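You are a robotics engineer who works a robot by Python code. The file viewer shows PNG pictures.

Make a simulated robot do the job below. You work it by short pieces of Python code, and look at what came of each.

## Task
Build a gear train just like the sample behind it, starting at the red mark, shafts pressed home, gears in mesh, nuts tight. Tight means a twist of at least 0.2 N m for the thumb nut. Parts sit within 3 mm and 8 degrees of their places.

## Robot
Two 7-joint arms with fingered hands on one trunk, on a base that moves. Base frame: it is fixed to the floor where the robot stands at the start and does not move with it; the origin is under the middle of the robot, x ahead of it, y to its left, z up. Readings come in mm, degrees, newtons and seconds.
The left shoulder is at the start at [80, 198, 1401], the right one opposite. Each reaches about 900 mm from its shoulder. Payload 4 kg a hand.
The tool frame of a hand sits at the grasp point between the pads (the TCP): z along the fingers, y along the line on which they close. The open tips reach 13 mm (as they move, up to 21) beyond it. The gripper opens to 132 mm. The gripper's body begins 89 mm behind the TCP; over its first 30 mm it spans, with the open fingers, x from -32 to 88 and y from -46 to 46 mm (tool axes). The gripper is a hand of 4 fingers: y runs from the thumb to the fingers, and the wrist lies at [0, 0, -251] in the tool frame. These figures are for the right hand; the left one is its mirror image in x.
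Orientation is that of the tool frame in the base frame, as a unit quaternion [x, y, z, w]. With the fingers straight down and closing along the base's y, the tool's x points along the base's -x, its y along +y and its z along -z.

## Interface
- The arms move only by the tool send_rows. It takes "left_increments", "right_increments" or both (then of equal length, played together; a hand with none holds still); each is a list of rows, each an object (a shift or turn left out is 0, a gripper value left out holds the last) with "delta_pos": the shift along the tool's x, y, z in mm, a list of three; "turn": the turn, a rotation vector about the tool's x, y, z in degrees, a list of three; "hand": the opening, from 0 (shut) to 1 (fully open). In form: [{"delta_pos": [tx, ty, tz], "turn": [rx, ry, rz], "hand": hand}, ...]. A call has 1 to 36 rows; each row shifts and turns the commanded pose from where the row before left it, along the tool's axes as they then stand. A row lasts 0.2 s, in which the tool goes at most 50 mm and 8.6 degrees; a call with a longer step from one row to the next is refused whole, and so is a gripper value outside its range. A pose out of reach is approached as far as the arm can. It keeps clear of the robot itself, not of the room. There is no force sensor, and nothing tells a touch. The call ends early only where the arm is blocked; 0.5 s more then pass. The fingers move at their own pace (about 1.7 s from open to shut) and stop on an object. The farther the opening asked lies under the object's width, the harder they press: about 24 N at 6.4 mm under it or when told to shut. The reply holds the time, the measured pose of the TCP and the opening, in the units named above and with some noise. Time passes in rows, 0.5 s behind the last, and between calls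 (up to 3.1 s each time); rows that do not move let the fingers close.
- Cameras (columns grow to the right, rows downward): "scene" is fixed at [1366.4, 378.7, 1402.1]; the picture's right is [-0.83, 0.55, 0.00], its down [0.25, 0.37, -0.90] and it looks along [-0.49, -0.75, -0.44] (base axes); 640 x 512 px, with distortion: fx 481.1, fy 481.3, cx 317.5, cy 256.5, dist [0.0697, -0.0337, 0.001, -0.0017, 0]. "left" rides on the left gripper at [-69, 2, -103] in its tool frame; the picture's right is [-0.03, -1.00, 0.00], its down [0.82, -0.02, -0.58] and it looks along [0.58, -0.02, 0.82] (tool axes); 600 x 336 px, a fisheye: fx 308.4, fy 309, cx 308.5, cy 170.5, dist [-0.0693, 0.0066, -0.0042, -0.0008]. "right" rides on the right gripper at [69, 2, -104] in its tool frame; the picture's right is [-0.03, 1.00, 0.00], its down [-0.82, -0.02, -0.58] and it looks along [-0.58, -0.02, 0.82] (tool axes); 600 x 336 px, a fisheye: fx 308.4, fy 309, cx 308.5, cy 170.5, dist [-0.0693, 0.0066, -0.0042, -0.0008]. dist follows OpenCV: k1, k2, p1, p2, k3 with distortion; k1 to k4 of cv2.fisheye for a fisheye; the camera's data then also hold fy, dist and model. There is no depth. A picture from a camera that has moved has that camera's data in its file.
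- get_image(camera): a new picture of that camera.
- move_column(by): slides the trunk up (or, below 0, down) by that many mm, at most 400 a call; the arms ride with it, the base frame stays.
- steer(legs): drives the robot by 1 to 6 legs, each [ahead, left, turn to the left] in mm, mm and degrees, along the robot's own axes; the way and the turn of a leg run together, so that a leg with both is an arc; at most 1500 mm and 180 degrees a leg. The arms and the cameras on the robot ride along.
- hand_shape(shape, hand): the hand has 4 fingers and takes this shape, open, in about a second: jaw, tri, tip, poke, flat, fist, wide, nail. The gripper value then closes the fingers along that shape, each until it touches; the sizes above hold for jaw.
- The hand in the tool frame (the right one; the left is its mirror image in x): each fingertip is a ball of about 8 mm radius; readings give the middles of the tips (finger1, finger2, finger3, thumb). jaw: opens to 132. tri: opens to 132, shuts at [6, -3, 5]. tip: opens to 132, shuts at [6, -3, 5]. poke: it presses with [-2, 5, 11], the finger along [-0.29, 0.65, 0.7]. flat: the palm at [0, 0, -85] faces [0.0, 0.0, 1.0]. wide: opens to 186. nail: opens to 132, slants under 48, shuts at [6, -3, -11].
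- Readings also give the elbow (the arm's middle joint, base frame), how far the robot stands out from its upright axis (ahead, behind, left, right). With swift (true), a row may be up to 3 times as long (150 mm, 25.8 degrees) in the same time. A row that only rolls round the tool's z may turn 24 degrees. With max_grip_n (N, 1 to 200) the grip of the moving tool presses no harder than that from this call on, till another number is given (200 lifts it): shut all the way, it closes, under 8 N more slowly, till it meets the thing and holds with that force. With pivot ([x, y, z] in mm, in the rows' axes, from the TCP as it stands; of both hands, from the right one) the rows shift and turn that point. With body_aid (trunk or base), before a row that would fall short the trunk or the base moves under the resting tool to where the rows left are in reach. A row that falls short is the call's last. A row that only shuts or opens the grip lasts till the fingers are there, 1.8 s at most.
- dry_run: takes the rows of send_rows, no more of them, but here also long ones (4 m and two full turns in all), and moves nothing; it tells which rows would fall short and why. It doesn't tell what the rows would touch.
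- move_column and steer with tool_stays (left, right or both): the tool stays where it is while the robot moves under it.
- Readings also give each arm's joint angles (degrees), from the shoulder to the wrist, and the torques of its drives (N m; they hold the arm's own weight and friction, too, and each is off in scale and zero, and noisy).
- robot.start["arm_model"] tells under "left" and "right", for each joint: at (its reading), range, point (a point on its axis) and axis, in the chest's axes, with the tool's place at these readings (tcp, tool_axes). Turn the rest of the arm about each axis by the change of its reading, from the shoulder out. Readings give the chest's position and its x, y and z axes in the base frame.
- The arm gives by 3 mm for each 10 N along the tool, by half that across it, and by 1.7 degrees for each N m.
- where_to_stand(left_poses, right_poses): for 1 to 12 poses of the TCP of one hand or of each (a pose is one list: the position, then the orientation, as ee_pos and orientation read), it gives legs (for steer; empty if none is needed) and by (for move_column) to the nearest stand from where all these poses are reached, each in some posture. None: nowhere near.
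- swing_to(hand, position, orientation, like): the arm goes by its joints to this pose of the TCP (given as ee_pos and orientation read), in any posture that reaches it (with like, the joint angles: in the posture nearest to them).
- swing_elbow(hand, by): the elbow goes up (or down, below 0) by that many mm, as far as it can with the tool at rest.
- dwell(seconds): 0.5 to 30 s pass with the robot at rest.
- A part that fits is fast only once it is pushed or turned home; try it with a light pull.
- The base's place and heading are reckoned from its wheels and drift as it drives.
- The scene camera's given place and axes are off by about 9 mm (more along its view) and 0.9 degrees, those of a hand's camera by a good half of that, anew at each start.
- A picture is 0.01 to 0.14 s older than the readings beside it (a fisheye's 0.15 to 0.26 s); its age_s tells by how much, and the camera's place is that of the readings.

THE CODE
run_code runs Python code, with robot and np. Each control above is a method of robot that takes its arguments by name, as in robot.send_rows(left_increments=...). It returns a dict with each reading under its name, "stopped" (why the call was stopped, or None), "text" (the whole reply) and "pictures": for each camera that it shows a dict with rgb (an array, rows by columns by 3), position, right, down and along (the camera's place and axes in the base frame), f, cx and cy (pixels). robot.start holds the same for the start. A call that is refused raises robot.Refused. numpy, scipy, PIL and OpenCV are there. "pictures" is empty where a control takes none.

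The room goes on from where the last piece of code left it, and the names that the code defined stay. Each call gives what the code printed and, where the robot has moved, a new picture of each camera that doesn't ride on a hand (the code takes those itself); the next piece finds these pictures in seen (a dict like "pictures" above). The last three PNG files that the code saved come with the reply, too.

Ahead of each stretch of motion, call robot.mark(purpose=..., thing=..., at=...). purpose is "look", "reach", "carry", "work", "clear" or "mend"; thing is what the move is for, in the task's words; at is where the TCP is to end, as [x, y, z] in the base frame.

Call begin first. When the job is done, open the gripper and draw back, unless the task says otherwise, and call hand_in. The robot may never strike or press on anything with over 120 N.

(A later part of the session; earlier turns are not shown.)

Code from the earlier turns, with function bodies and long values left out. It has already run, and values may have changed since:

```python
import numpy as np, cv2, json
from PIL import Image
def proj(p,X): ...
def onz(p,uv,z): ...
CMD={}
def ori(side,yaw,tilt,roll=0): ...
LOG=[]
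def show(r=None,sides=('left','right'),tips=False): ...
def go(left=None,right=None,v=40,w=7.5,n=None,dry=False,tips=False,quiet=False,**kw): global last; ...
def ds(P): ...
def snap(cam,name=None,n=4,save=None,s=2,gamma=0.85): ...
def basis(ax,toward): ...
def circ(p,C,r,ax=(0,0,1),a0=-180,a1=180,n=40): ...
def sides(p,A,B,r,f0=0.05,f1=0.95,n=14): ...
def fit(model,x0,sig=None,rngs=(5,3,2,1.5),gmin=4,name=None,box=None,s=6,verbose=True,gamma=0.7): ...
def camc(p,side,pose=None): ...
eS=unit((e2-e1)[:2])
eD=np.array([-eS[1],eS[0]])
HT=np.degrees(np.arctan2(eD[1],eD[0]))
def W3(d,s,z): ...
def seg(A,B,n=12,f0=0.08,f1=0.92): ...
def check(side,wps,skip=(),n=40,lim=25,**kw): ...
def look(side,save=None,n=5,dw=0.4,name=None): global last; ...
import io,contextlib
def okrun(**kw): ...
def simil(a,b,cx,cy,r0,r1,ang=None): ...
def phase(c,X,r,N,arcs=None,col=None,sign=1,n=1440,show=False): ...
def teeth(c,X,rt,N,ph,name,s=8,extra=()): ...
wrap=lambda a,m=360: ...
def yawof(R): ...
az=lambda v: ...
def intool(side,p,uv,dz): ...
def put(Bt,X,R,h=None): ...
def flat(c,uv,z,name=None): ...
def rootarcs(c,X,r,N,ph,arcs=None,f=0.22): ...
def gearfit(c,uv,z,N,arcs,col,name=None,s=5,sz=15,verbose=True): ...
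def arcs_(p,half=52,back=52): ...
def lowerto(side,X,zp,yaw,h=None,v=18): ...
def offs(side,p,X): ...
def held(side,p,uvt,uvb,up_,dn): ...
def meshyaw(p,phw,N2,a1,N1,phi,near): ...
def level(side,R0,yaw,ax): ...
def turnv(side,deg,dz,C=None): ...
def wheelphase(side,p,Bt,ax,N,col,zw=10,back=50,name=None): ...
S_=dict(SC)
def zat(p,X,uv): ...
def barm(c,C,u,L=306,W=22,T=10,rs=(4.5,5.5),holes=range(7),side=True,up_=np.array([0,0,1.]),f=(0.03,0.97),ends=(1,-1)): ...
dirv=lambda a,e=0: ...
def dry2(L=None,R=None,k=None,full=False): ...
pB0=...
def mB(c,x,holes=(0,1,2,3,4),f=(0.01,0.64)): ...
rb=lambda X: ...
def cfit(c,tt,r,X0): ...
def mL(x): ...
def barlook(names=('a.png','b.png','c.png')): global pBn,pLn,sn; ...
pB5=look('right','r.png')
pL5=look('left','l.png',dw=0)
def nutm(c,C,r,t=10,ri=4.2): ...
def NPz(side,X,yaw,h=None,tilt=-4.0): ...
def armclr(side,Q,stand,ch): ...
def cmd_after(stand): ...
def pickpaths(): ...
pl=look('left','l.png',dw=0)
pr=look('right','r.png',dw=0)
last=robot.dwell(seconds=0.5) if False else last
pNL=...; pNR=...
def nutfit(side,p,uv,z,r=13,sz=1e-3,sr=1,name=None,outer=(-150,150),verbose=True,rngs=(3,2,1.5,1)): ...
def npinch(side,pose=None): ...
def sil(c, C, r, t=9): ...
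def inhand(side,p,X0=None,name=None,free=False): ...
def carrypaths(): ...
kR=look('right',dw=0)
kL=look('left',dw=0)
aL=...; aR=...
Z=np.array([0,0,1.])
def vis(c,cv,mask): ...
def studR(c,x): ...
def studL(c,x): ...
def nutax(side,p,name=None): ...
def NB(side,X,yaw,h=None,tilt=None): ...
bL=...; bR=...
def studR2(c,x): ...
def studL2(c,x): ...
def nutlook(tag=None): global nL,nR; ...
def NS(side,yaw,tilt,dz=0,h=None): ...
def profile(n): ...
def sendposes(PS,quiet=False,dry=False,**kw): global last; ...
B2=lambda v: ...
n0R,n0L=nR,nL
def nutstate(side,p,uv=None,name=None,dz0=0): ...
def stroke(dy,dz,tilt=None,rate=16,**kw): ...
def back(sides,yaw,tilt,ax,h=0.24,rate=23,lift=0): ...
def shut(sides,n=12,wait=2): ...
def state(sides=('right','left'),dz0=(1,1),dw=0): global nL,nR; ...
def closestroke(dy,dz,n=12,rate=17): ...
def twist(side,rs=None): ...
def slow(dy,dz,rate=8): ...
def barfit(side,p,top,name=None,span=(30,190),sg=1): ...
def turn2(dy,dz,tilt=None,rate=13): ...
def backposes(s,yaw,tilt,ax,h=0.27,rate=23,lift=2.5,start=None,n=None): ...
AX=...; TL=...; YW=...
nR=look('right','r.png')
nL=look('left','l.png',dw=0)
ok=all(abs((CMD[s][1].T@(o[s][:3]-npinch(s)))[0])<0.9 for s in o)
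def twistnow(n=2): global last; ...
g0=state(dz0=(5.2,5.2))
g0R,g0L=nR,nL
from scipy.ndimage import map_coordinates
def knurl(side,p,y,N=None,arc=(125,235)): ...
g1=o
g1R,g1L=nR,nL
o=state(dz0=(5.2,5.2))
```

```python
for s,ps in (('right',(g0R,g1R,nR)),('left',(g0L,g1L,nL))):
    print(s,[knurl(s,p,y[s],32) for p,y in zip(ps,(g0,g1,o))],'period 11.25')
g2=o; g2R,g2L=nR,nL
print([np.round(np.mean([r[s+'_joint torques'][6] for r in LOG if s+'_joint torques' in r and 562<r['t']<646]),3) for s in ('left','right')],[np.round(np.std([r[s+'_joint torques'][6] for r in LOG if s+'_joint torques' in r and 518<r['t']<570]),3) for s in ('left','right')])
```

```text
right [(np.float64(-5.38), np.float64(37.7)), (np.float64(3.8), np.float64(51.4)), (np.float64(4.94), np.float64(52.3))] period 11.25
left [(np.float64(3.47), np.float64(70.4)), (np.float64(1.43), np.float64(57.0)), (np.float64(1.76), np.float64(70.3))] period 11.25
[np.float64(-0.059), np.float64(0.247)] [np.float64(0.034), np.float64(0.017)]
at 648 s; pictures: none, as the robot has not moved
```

```python
def twiststep(dR,dL,n=4,wait=0,**kw):
    global o
    f=profile(n); PS={}
    for s,d in (('right',dR),('left',dL)):
        PS[s]=[NS(s,YW[s],TL[s],0,0.0)]*(1 if wait else 0)+[NS(s,YW[s],TL[s])]*wait+[NS(s,YW[s]-d*a,TL[s]) for a in f]
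    sendposes(PS,**kw); YW['right']-=dR; YW['left']-=dL
    twistnow(); o=state(dz0=(5.3,5.2)); print('yaw',YW,'knurl right',knurl('right',nR,o['right'],32),'left',knurl('left',nL,o['left'],32))
twiststep(7,12,wait=2,max_grip_n=26)
```

```text
t 649.6 stopped None
right [1129.7 -565.5  980.5] err [-2.05 -3.26  3.64] [ 0.22 -0.14  0.37] w 14.4 q [-59.6, 21.6, 46.0, 29.3, 135.3, 125.8, -137.2] tq [-1.02, 22.89, 18.47, 6.92, 0.13, 1.19, 0.54]
  tips tip [[18.4, 16.3, 4.9], [-18.5, 5.1, 4.6], [-17.5, -4.4, 4.1], [17.0, -17.9, 5.0]]
left [ 934.2 -812.8  979.8] err [ 3.57 -3.61 -1.96] [ 0.06 -0.2   0.95] w 14.1 q [41.5, 21.0, 21.3, 67.7, 128.9, 134.5, 54.1] tq [-0.61, 13.16, 11.94, 5.4, 0.0, -0.13, -0.4]
  tips tri [[-18.1, 16.3, 4.8], [18.4, 3.9, 3.6], [18.6, -4.2, 3.8], [-20.7, -17.8, 4.3]]
left twist 0.34 N m (cw), side force 1.1 N, dJ [ 0.1  -0.02 -0.35] | right twist 0.32 N m (cw), side force 6.2 N, dJ [0.17 1.26 0.3 ]
t 649.6 cam-tool [1130.56 -565.67  980.99] rd-cmd [-2.05 -3.26  3.64] tq [-1.02, 22.89, 18.47, 6.92] w 14.4 tipz [4.9, 4.6, 4.1, 5.0] ch 1419.6
right top in pinch [-0.34 -0.68 -4.35] top [1120.01 -575.34  974.98] stud above nut 5.31 rms 0.31
t 649.6 cam-tool [ 935.17 -812.4   978.32] rd-cmd [ 3.57 -3.61 -1.96] tq [-0.61, 13.16, 11.94, 5.4] w 14.1 tipz [4.8, 3.6, 3.8, 4.3] ch 1419.6
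left top in pinch [-0.78 -0.94 -4.56] top [ 945.77 -798.17  980.  ] stud above nut 5.04 rms 0.32
yaw {'right': 62, 'left': 235} knurl right (np.float64(2.29), np.float64(44.0)) left (np.float64(1.47), np.float64(83.6))
at 650 s; pictures: scene, a.png, b.png
```

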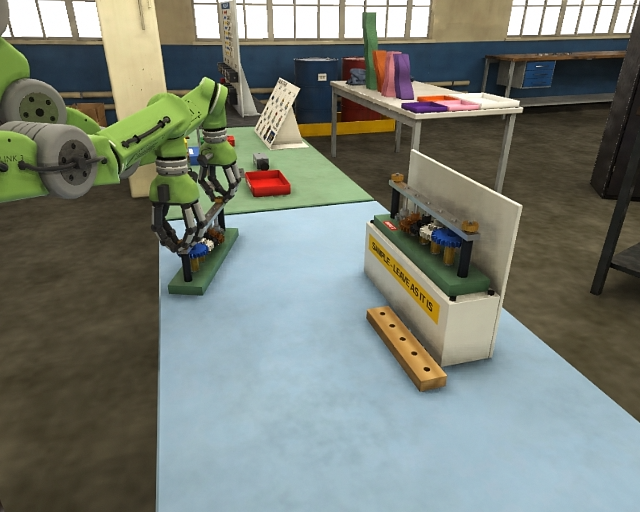

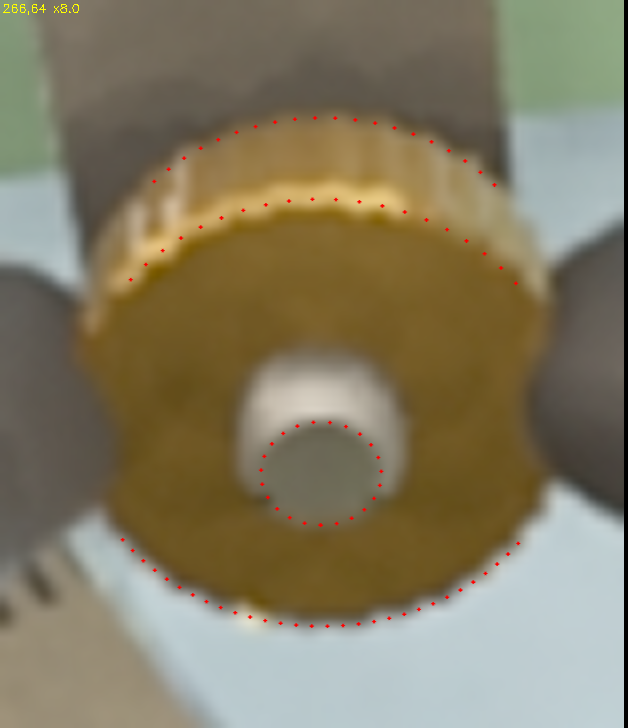

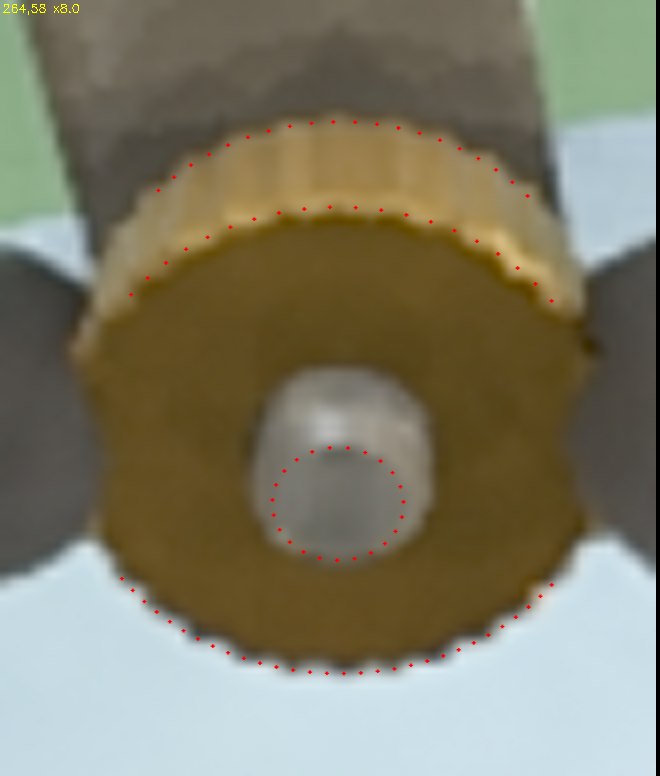

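```python
last=robot.dwell(seconds=0.5); LOG.append(last); twistnow(); show()
o=state(dz0=(5.3,5.1)); print('knurl right',knurl('right',nR,o['right'],32),'left',knurl('left',nL,o['left'],32))
# how steady is the knurl measure? same nut fixed in the hand, three pictures
for s,ps in (('right',(aR,bR)),('left',(aL,bL,n0L))):
    with contextlib.redirect_stdout(io.StringIO()): ys=[inhand(s,p) for p in ps]
    print(s,[knurl(s,p,y,32) for p,y in zip(ps,ys)])
T=[cv2.resize(p['rgb'][70:150,235:375],None,fx=3.2,fy=3.2,interpolation=cv2.INTER_CUBIC) for p in (g0R,g1R,nR,g0L,g1L,nL)]
Image.fromarray(np.vstack([np.hstack(T[:3]),np.hstack(T[3:])])).save('c.png')
```

```text
left twist 0.27 N m (cw), side force 0.9 N, dJ [ 0.05 -0.03 -0.28] | right twist 0.32 N m (cw), side force 5.6 N, dJ [0.25 1.2  0.29]
t 650.1 stopped None
left [ 934.2 -812.8  979.8] err [ 3.57 -3.61 -1.96] [-0.05 -0.24  0.95] w 14.1 q [41.5, 21.0, 21.3, 67.6, 128.9, 134.6, 54.1] tq [0.36, 13.09, 12.11, 5.25, -0.05, -0.14, -0.33]
right [1129.7 -565.5  980.5] err [-2.05 -3.26  3.64] [0.28 0.01 0.38] w 14.4 q [-59.6, 21.5, 46.0, 29.3, 135.2, 125.8, -137.2] tq [-1.01, 22.68, 18.47, 7.25, 0.21, 1.13, 0.53]
t 650.1 cam-tool [1130.55 -565.66  980.99] rd-cmd [-2.05 -3.26  3.64] tq [-1.01, 22.68, 18.47, 7.25] w 14.4 tipz [4.9, 4.6, 4.1, 5.0] ch 1419.6
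right top in pinch [-0.28 -0.65 -4.44] top [1119.94 -575.37  975.06] stud above nut 5.33 rms 0.31
t 650.1 cam-tool [ 935.27 -812.4   978.26] rd-cmd [ 3.57 -3.61 -1.96] tq [0.36, 13.09, 12.11, 5.25] w 14.1 tipz [4.8, 3.6, 3.8, 4.3] ch 1419.6
left top in pinch [-0.83 -1.17 -4.74] top [ 945.97 -798.31  980.19] stud above nut 4.97 rms 0.31
knurl right (np.float64(2.13), np.float64(52.5)) left (np.float64(1.28), np.float64(78.6))
right [(np.float64(5.36), np.float64(26.0)), (np.float64(-5.07), np.float64(47.2))]
left [(np.float64(2.16), np.float64(51.6)), (np.float64(1.93), np.float64(50.6)), (np.float64(2.39), np.float64(59.1))]
at 650 s; pictures: scene, a.png, b.png, c.png
```

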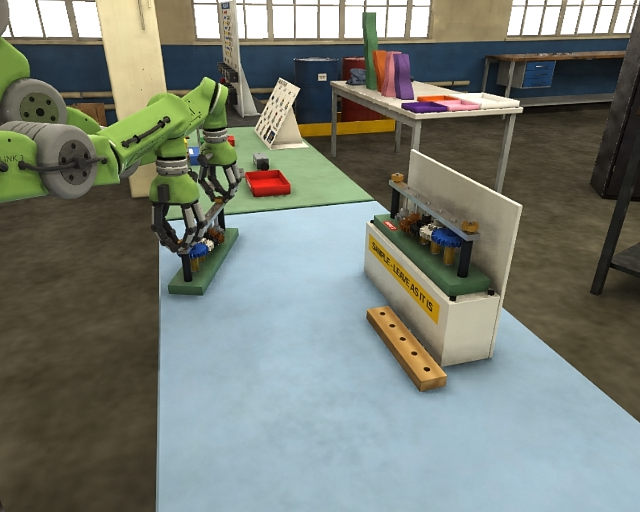

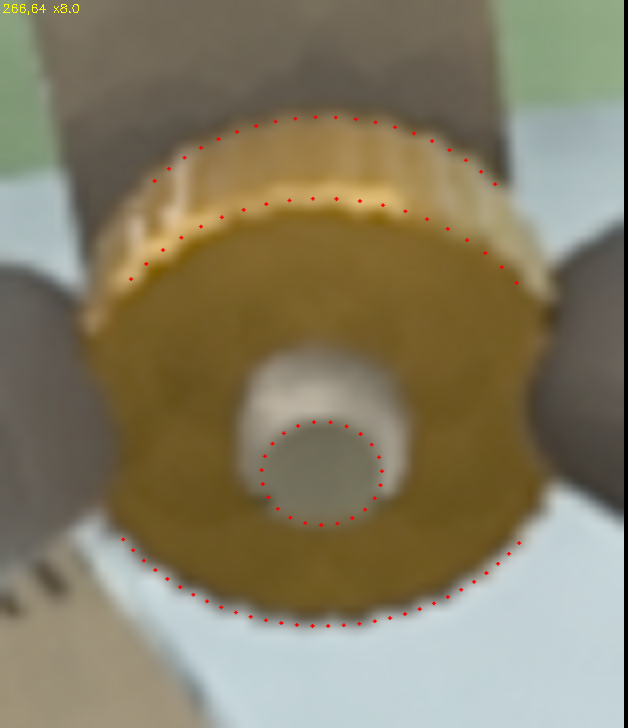

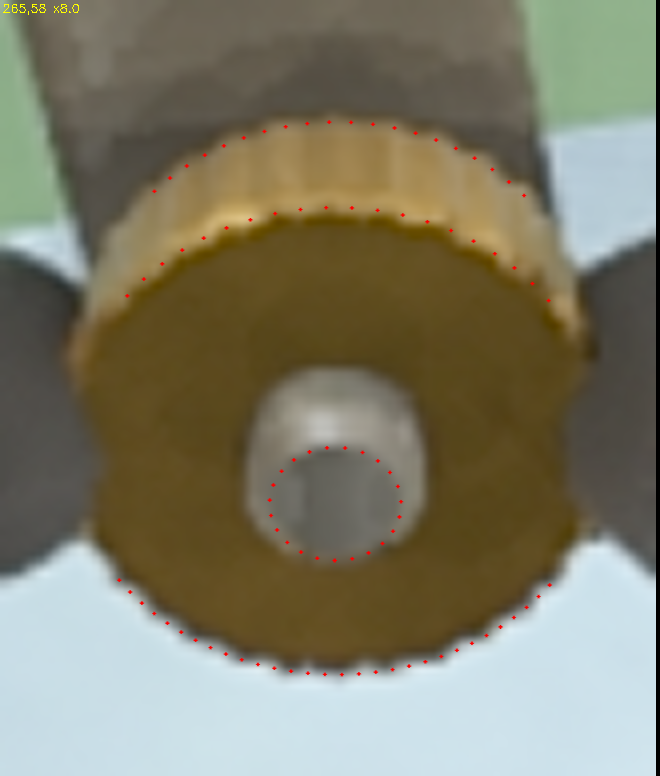

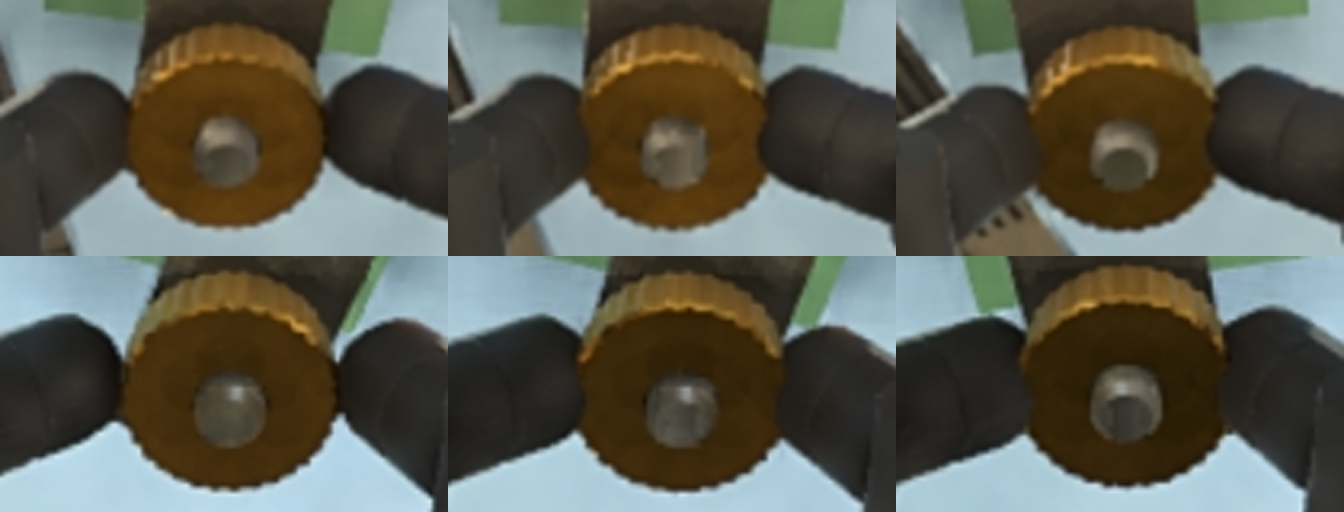

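```python
twiststep(4,5,n=3)
```

```text
t 651.2 stopped None
right [1129.7 -566.7  980.5] err [-2.95 -3.61  3.64] [0.17 0.01 0.31] w 14.5 q [-59.7, 22.0, 45.2, 30.0, 135.5, 125.9, -133.0] tq [-0.83, 20.31, 17.5, 6.67, 0.16, 1.66, 0.33]
  tips tip [[18.4, 16.3, 4.9], [-18.5, 5.1, 4.6], [-17.5, -4.4, 4.1], [19.2, -16.9, 4.1]]
left [ 933.9 -811.9  979. ] err [ 4.13 -4.01 -2.76] [-0.08 -0.3   1.24] w 14.1 q [41.3, 20.5, 22.0, 67.6, 129.0, 134.5, 49.6] tq [0.49, 13.03, 12.42, 5.37, -0.28, -0.66, -0.42]
  tips tri [[-18.1, 16.3, 4.8], [18.4, 3.9, 3.6], [18.6, -4.2, 3.8], [-20.1, -18.5, 4.0]]
left twist 0.35 N m (cw), side force 1.7 N, dJ [-0.18 -0.55 -0.37] | right twist 0.10 N m (cw), side force 9.8 N, dJ [0.2  1.73 0.09]
t 651.2 cam-tool [1129.86 -567.99  981.21] rd-cmd [-2.95 -3.61  3.64] tq [-0.83, 20.31, 17.5, 6.67] w 14.5 tipz [4.9, 4.6, 4.1, 4.1] ch 1419.0
right top in pinch [ 1.35 -0.5  -3.09] top [1118.73 -576.28  973.61] stud above nut 6.44 rms 0.21
t 651.2 cam-tool [ 935.64 -811.76  979.93] rd-cmd [ 4.13 -4.01 -2.76] tq [0.49, 13.03, 12.42, 5.37] w 14.1 tipz [4.8, 3.6, 3.8, 4.0] ch 1419.0
left top in pinch [-0.46 -1.22 -4.78] top [ 945.72 -798.64  980.25] stud above nut 5.49 rms 0.32
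yaw {'right': 58, 'left': 230} knurl right (np.float64(4.87), np.float64(1.1)) left (np.float64(-0.2), np.float64(88.3))
at 651 s; pictures: scene, a.png, b.png
```

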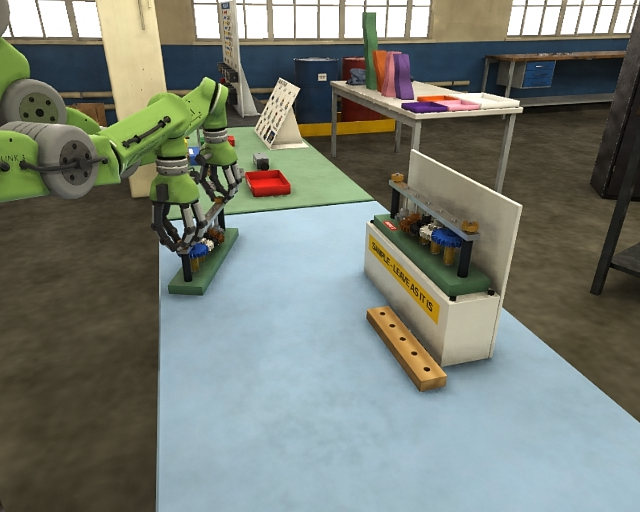

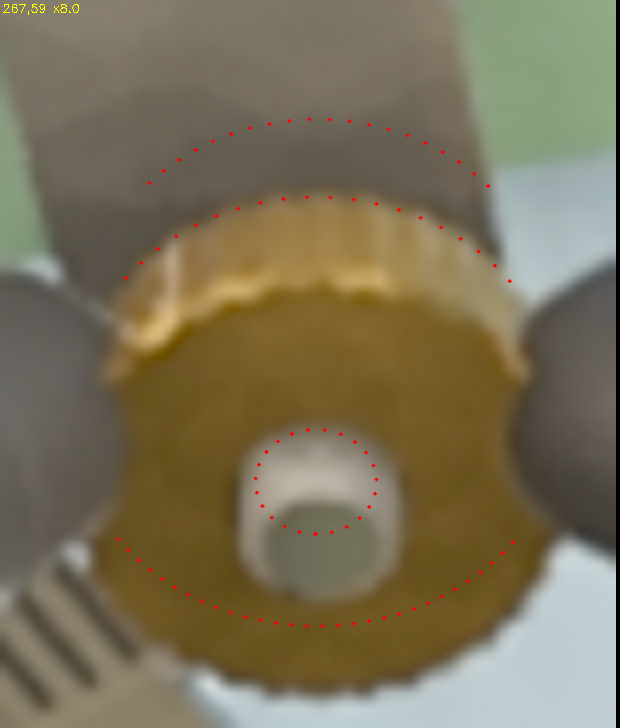

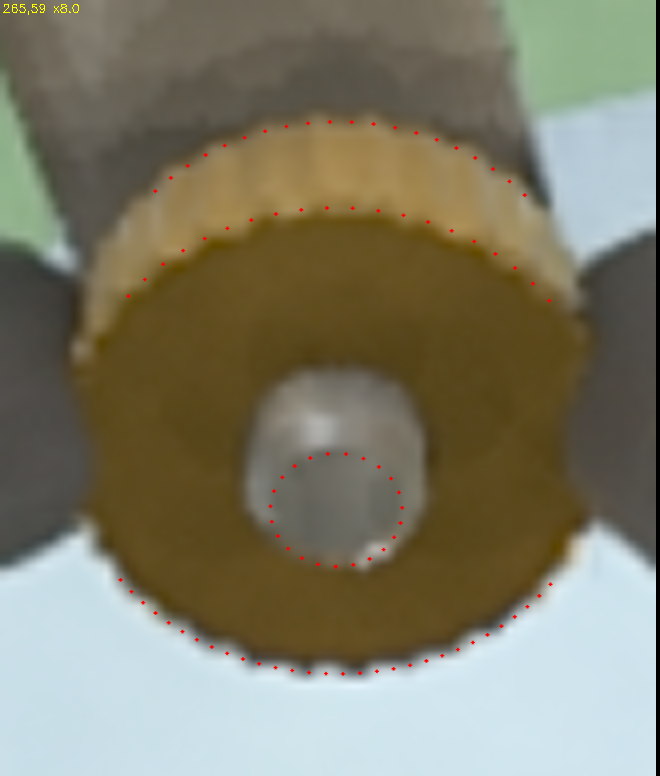

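```python
y=nutstate('right',nR,(305,120),None,5.2); print('right knurl',knurl('right',nR,y,32))
robot.mark(purpose='clear',thing='thumb nuts',at=(CMD['right'][0]+[0,0,40]).round(0).tolist())
PS={s:[(CMD[s][0],CMD[s][1],0.34),(CMD[s][0],CMD[s][1],None)] for s in CMD}
sendposes(PS); o=state(dz0=(5.2,5.2)); print('knurl right',knurl('right',nR,o['right'],32),'left',knurl('left',nL,o['left'],32)); twistnow()
# plan the way out
PL,RL=CMD['left']; PR_,RR=CMD['right']
wL=[(PL+[0,0,22],RL,None),(PL+np.r_[-30*eD-25*eS,48],ori('left',HT+235,-8),0.45),(PL+np.r_[-90*eD-90*eS,75],ori('left',HT+250,-20),0.55)]
wR=[(PR_+[0,0,22],RR,None),(PR_+np.r_[-20*eD+35*eS,50],ori('right',HT+48,5),0.45),(PR_+np.r_[-60*eD+170*eS,90],ori('right',HT+20,30),0.55)]
print(okrun(left=wL,right=wR,v=25),getattr(okrun,'why','')); check('left',wL,skip=('A',1),lim=40); check('right',wR,skip=('B',5),lim=40)
```

```text
right top in pinch [-2.77 -0.29 -3.62] top [1121.61 -573.4   974.42] stud above nut 5.15 rms 0.31
right knurl (np.float64(0.27), np.float64(51.8))
t 652.7 stopped None
left [ 934.7 -810.7  979.7] err [ 4.93 -2.81 -2.06] [-0.28 -0.12  0.55] w 45.4 q [41.4, 20.6, 21.8, 67.4, 129.3, 134.1, 49.1] tq [0.27, 13.97, 13.44, 6.26, -0.13, -0.06, -0.06]
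  tips tri [[-17.9, 29.2, 5.3], [17.9, 30.3, 5.1], [18.6, -30.2, 4.3], [-19.3, -30.3, 5.3]]
right [1130.8 -565.9  980.9] err [-1.85 -2.81  4.04] [0.1  0.23 0.06] w 45.4 q [-59.6, 21.6, 45.6, 30.1, 135.3, 126.3, -133.1] tq [-0.74, 22.24, 18.36, 7.26, -0.04, -0.1, 0.25]
  tips tip [[18.6, 31.4, 5.0], [-18.2, 29.9, 4.9], [-18.3, -30.1, 4.5], [19.7, -31.6, 5.3]]
t 652.7 cam-tool [1132.6  -566.74  982.07] rd-cmd [-1.85 -2.81  4.04] tq [-0.74, 22.24, 18.36, 7.26] w 45.4 tipz [5.0, 4.9, 4.5, 5.3] ch 1419.5
right top in pinch [ 0.11 -0.24 -3.11] top [1119.47 -575.26  973.71] stud above nut 5.00 rms 0.30
t 652.7 cam-tool [ 934.69 -811.68  979.08] rd-cmd [ 4.93 -2.81 -2.06] tq [0.27, 13.97, 13.44, 6.26] w 45.4 tipz [5.3, 5.1, 4.3, 5.3] ch 1419.5
left top in pinch [ 0.37 -0.39 -5.05] top [ 944.58 -798.39  980.58] stud above nut 4.86 rms 0.29
knurl right (np.float64(0.78), np.float64(41.2)) left (np.float64(0.66), np.float64(55.8))
left twist 0.01 N m (cw), side force 0.6 N, dJ [-0.03  0.05 -0.01] | right twist 0.01 N m (cw), side force 0.2 N, dJ [ 0.   -0.03  0.01]
True left hand would fall short: row 14 (row 14: joint 3, 5 at its end (1 is at the shoulder); short by 11.0 mm and 1.0 degrees; another posture of the arm reaches the last pose; with body_aid the robot looks for a place from which the rows are in reach)
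left clear {}
right clear {'pB': (13.6, 0)}
at 653 s; pictures: scene, a.png, b.png
```

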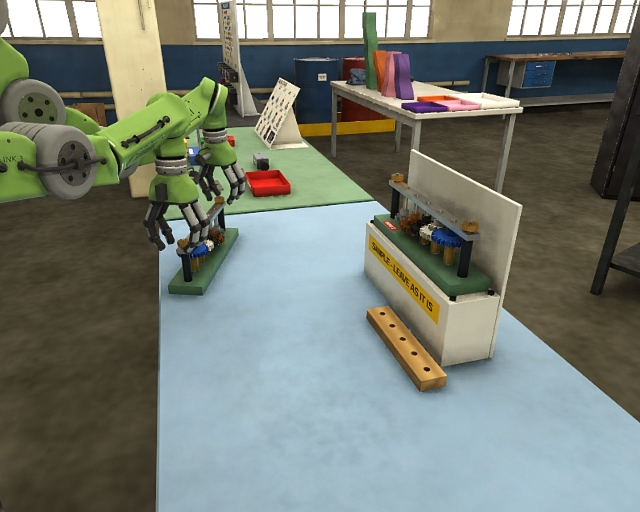

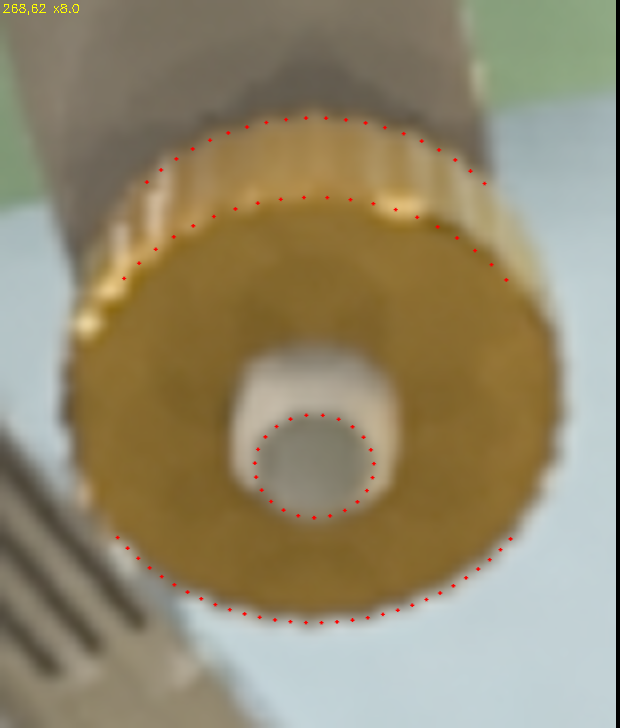

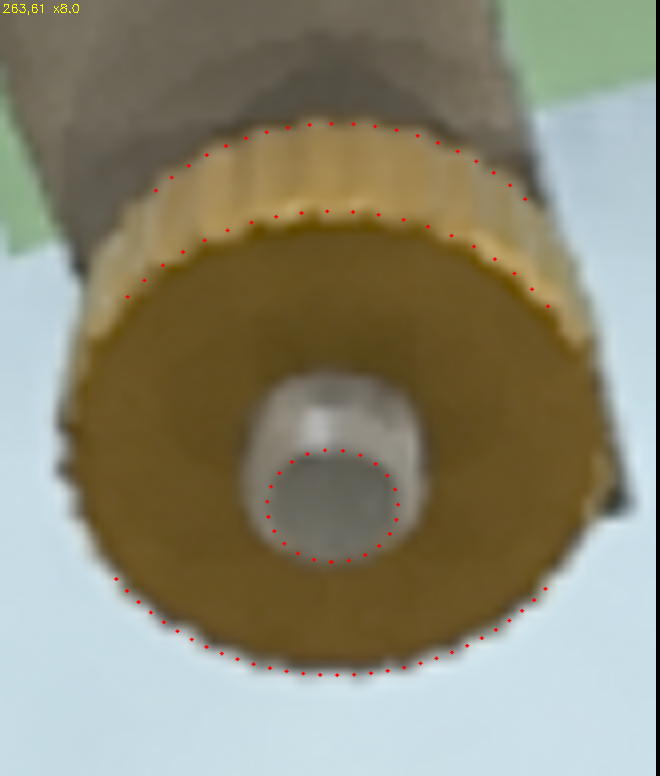

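```python
robot.mark(purpose='clear',thing='gear train',at=wR[-1][0].round(0).tolist())
go(left=wL,right=wR,v=25)
fR=look('right','r.png'); fL=look('left','l.png',dw=0); s6=snap('scene',n=16)
A_=cv2.resize(s6['rgb'][185:305,155:250],None,fx=7,fy=7,interpolation=cv2.INTER_CUBIC); B_=cv2.resize(s6['rgb'][160:310,375:500],None,fx=5.6,fy=5.6,interpolation=cv2.INTER_CUBIC)
Image.fromarray((255*(np.hstack([A_,B_])/255.)**0.8).astype(np.uint8)).save('c.png')
```

```text
t 655.4 stopped None
left [ 996.7 -921.1 1054.2] err [ 5.35 -1.81 -2.56] [-0.09 -0.23  0.49] w 71.6 q [52.9, 12.5, 28.1, 84.8, 123.3, 134.9, 54.5] tq [-0.27, 12.21, 12.88, 5.95, -0.27, -0.39, 0.0]
right [1236.7 -419.5 1071. ] err [-0.65 -3.16  4.14] [ 0.01 -0.06  0.1 ] w 70.8 q [-70.1, -46.7, 69.0, 100.0, 112.4, 126.1, -93.3] tq [-1.03, 6.02, 14.6, 6.76, -0.33, -0.73, 0.21]
at 656 s; pictures: scene, r.png, l.png, c.png
```

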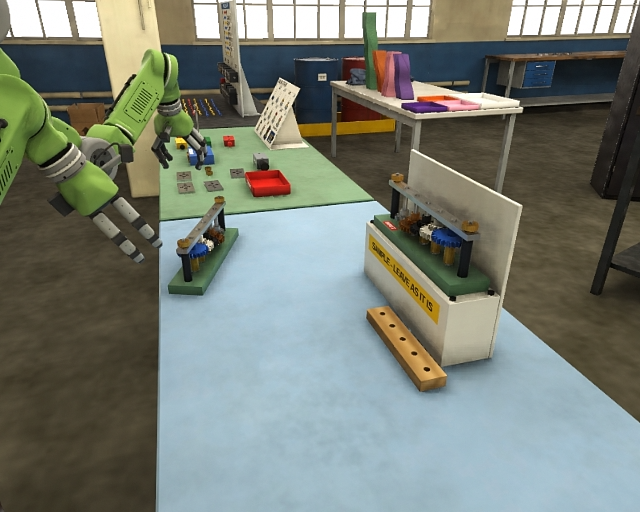

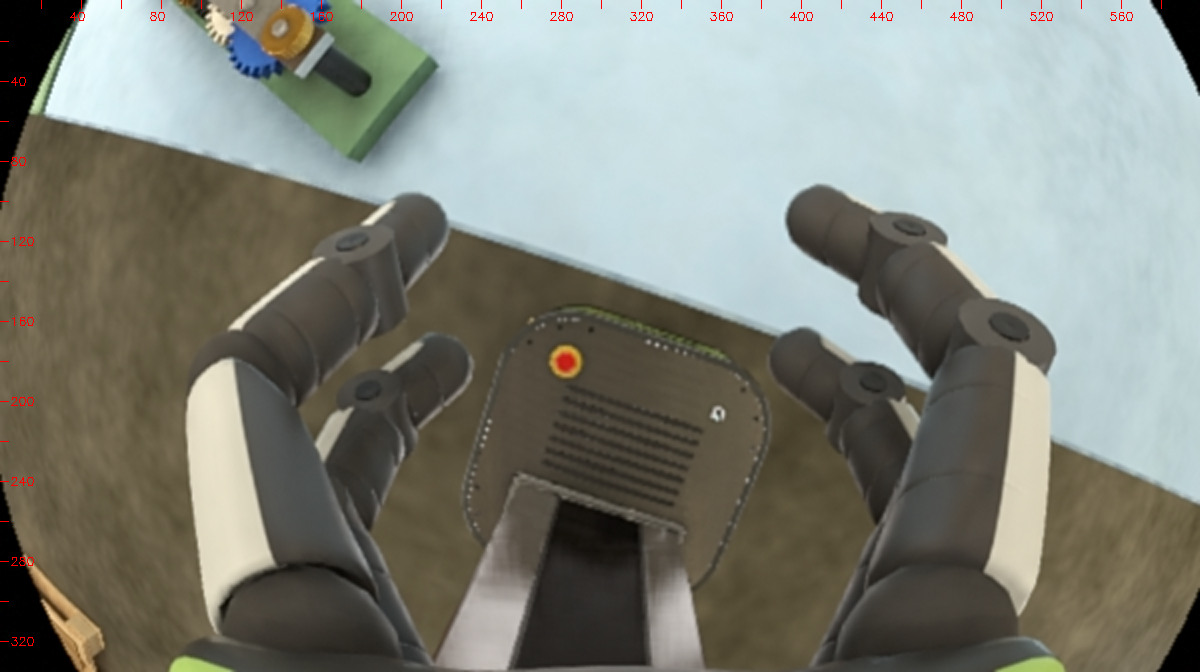

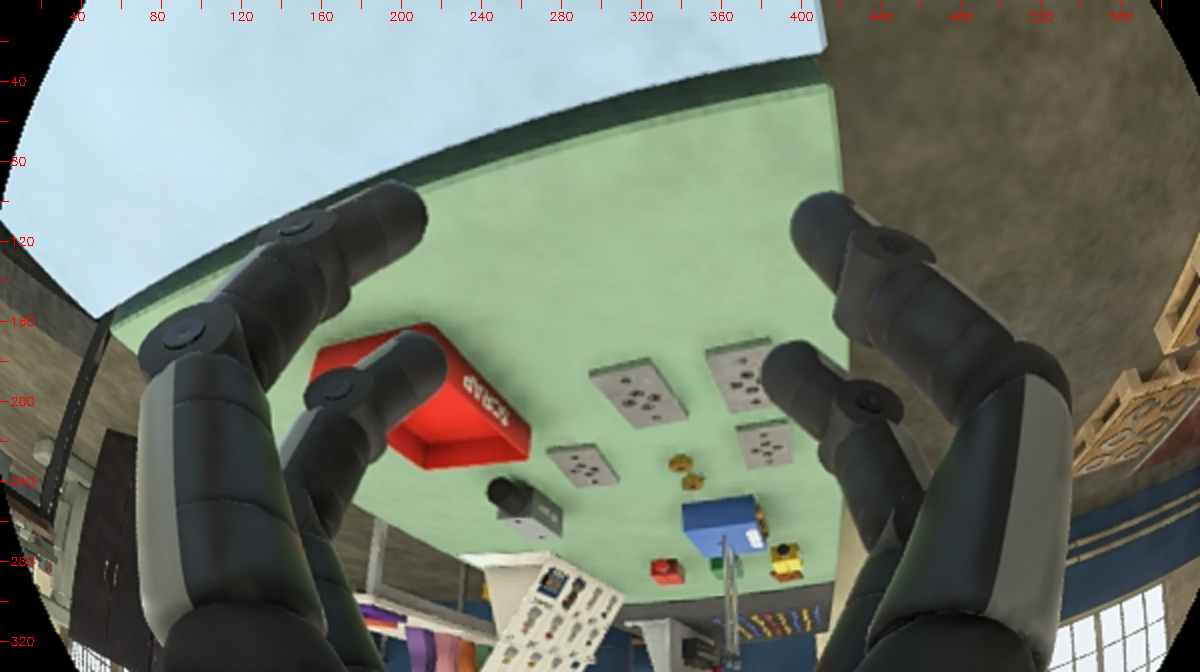

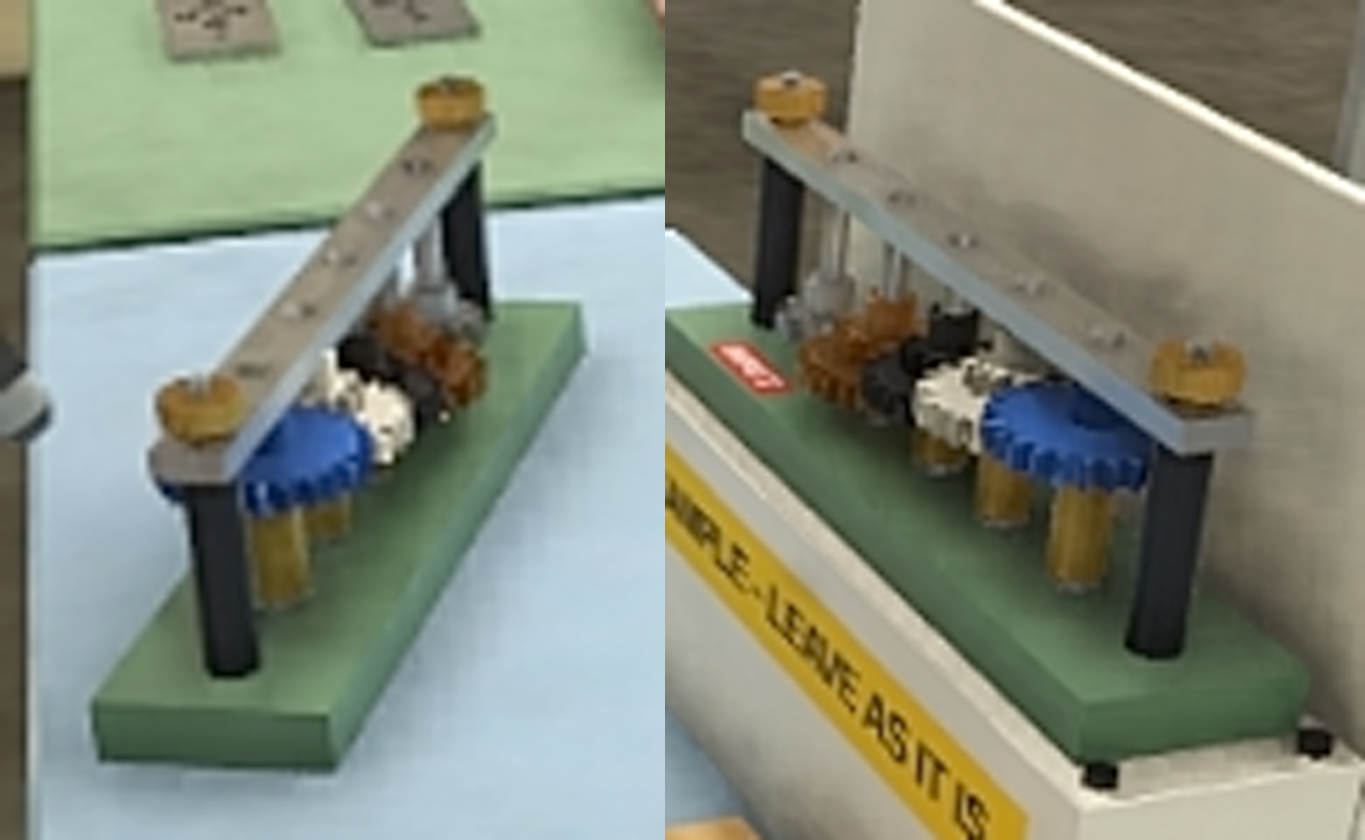

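```python
S_['rgb']=s6['rgb']; S_.pop('fl',None)
def endm(x,zpl):
    B=np.r_[x[:2],zpl]; u=dirv(x[2]); n=np.array([-u[1],u[0],0]); c=S_; E=B+u*15; sg=np.sign((c['position']-B)@n)
    o=[(c,s_) for s_ in sides(c,B,B+Z*60,8.3)]+[(c,circ(c,B,8.3,a0=-65,a1=65,n=14))]
    o+=[(c,seg(E-n*12+Z*x[3],E+n*12+Z*x[3],8,.2,.8)),(c,seg(E+sg*n*12+Z*x[3],E+sg*n*12-u*40+Z*x[3],10)),(c,seg(E+sg*n*12+Z*(x[3]+10)-u*30,E+sg*n*12-u*120+Z*(x[3]+10),14))]
    o+=[(c,circ(c,B+Z*(x[4]-9.7),12.3,a0=-60,a1=60,n=14)),(c,circ(c,B+Z*x[4],12.3,a0=110,a1=150,n=6)),(c,circ(c,B+Z*x[4],12.3,a0=210,a1=250,n=6))]
    return o
for nm,uv,zpl,a0,f in (('ours',(187.8,280.0),881,52.1,'a.png'),('sample',(461.7,274.8),1008,HT-90,'b.png')):
    X=onz(S_,uv,zpl); x=fit(lambda x:endm(x,zpl),[*X[:2],a0,72,97],[3,3,1,3,3],rngs=(1.5,1),name=f,s=10,verbose=False); print(nm,'bar underside %.1f nut top %.1f above plate'%(x[3],x[4]),'ds',ds(x))
XP=W3(464.2,420.8,895)
for nm,p,s in (('pl',pl,'left'),('pr',pr,'right'),('pB0',pB0,'right'),('pNL',pNL,'left'),('pNR',pNR,'right'),('kR',kR,'right'),('kL',kL,'left'),('aR',aR,'right'),('aL',aL,'left'),('g1L',g1L,'left'),('g1R',g1R,'right'),('nL',nL,'left'),('nR',nR,'right'),('fL',fL,'left'),('fR',fR,'right'),('pB5',pB5,'right'),('pL5',pL5,'left')): print(nm,proj(camc(p,s),XP).round(0),end='; ')
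print(proj(S_,XP))
```

```text
ours bar underside 73.1 nut top 96.6 above plate ds [ 62.36 446.22]
sample bar underside 73.7 nut top 98.0 above plate ds [524.99 796.55]
pl [437. 165.]; pr [198. 223.]; pB0 [ 90. 211.]; pNL [ 531. -101.]; pNR [283. 370.]; kR [154. 352.]; kL [643.  10.]; aR [579. -77.]; aL [ 386. -195.]; g1L [  6. -43.]; g1R [631.   9.]; nL [ -6. 111.]; nR [598. -68.]; fL [-19.  -9.]; fR [ 280. -147.]; pB5 [ 24. 131.]; pL5 [537. 238.]; [352.78 249.72]
at 656 s; pictures: a.png, b.png
```

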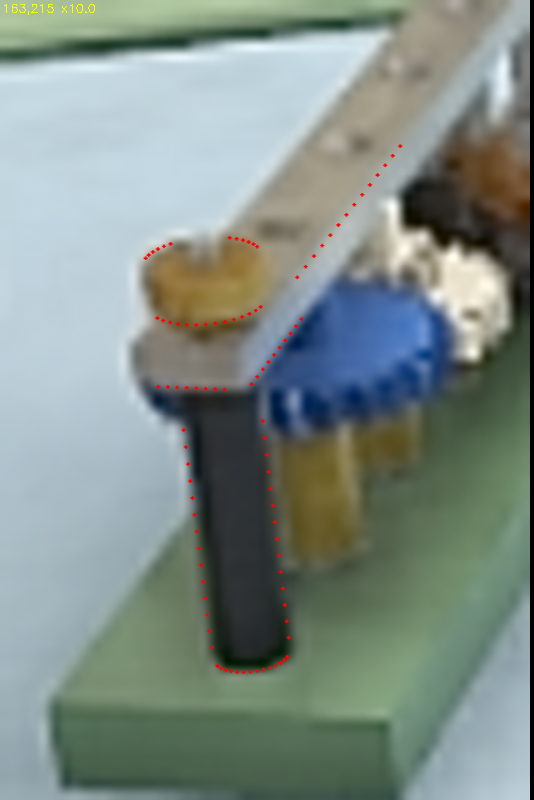

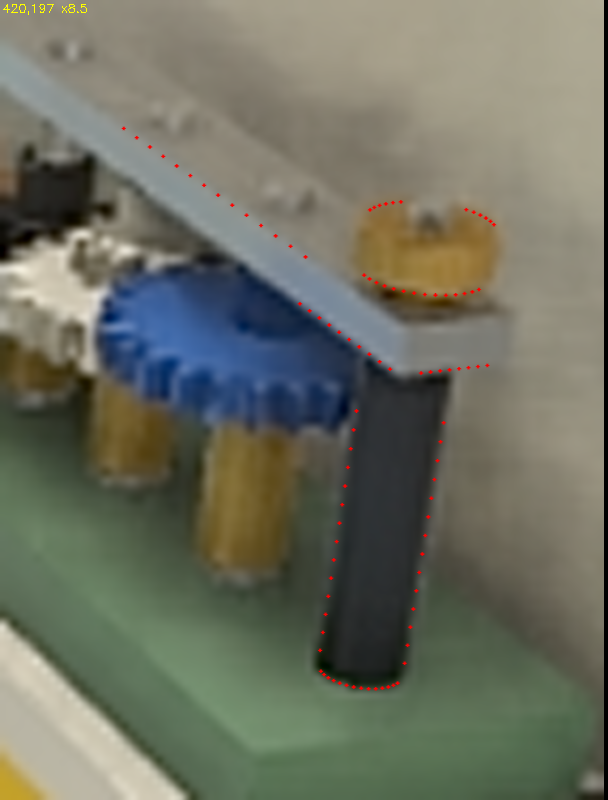

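Request:
hand_in()

```text
Handed in.
```

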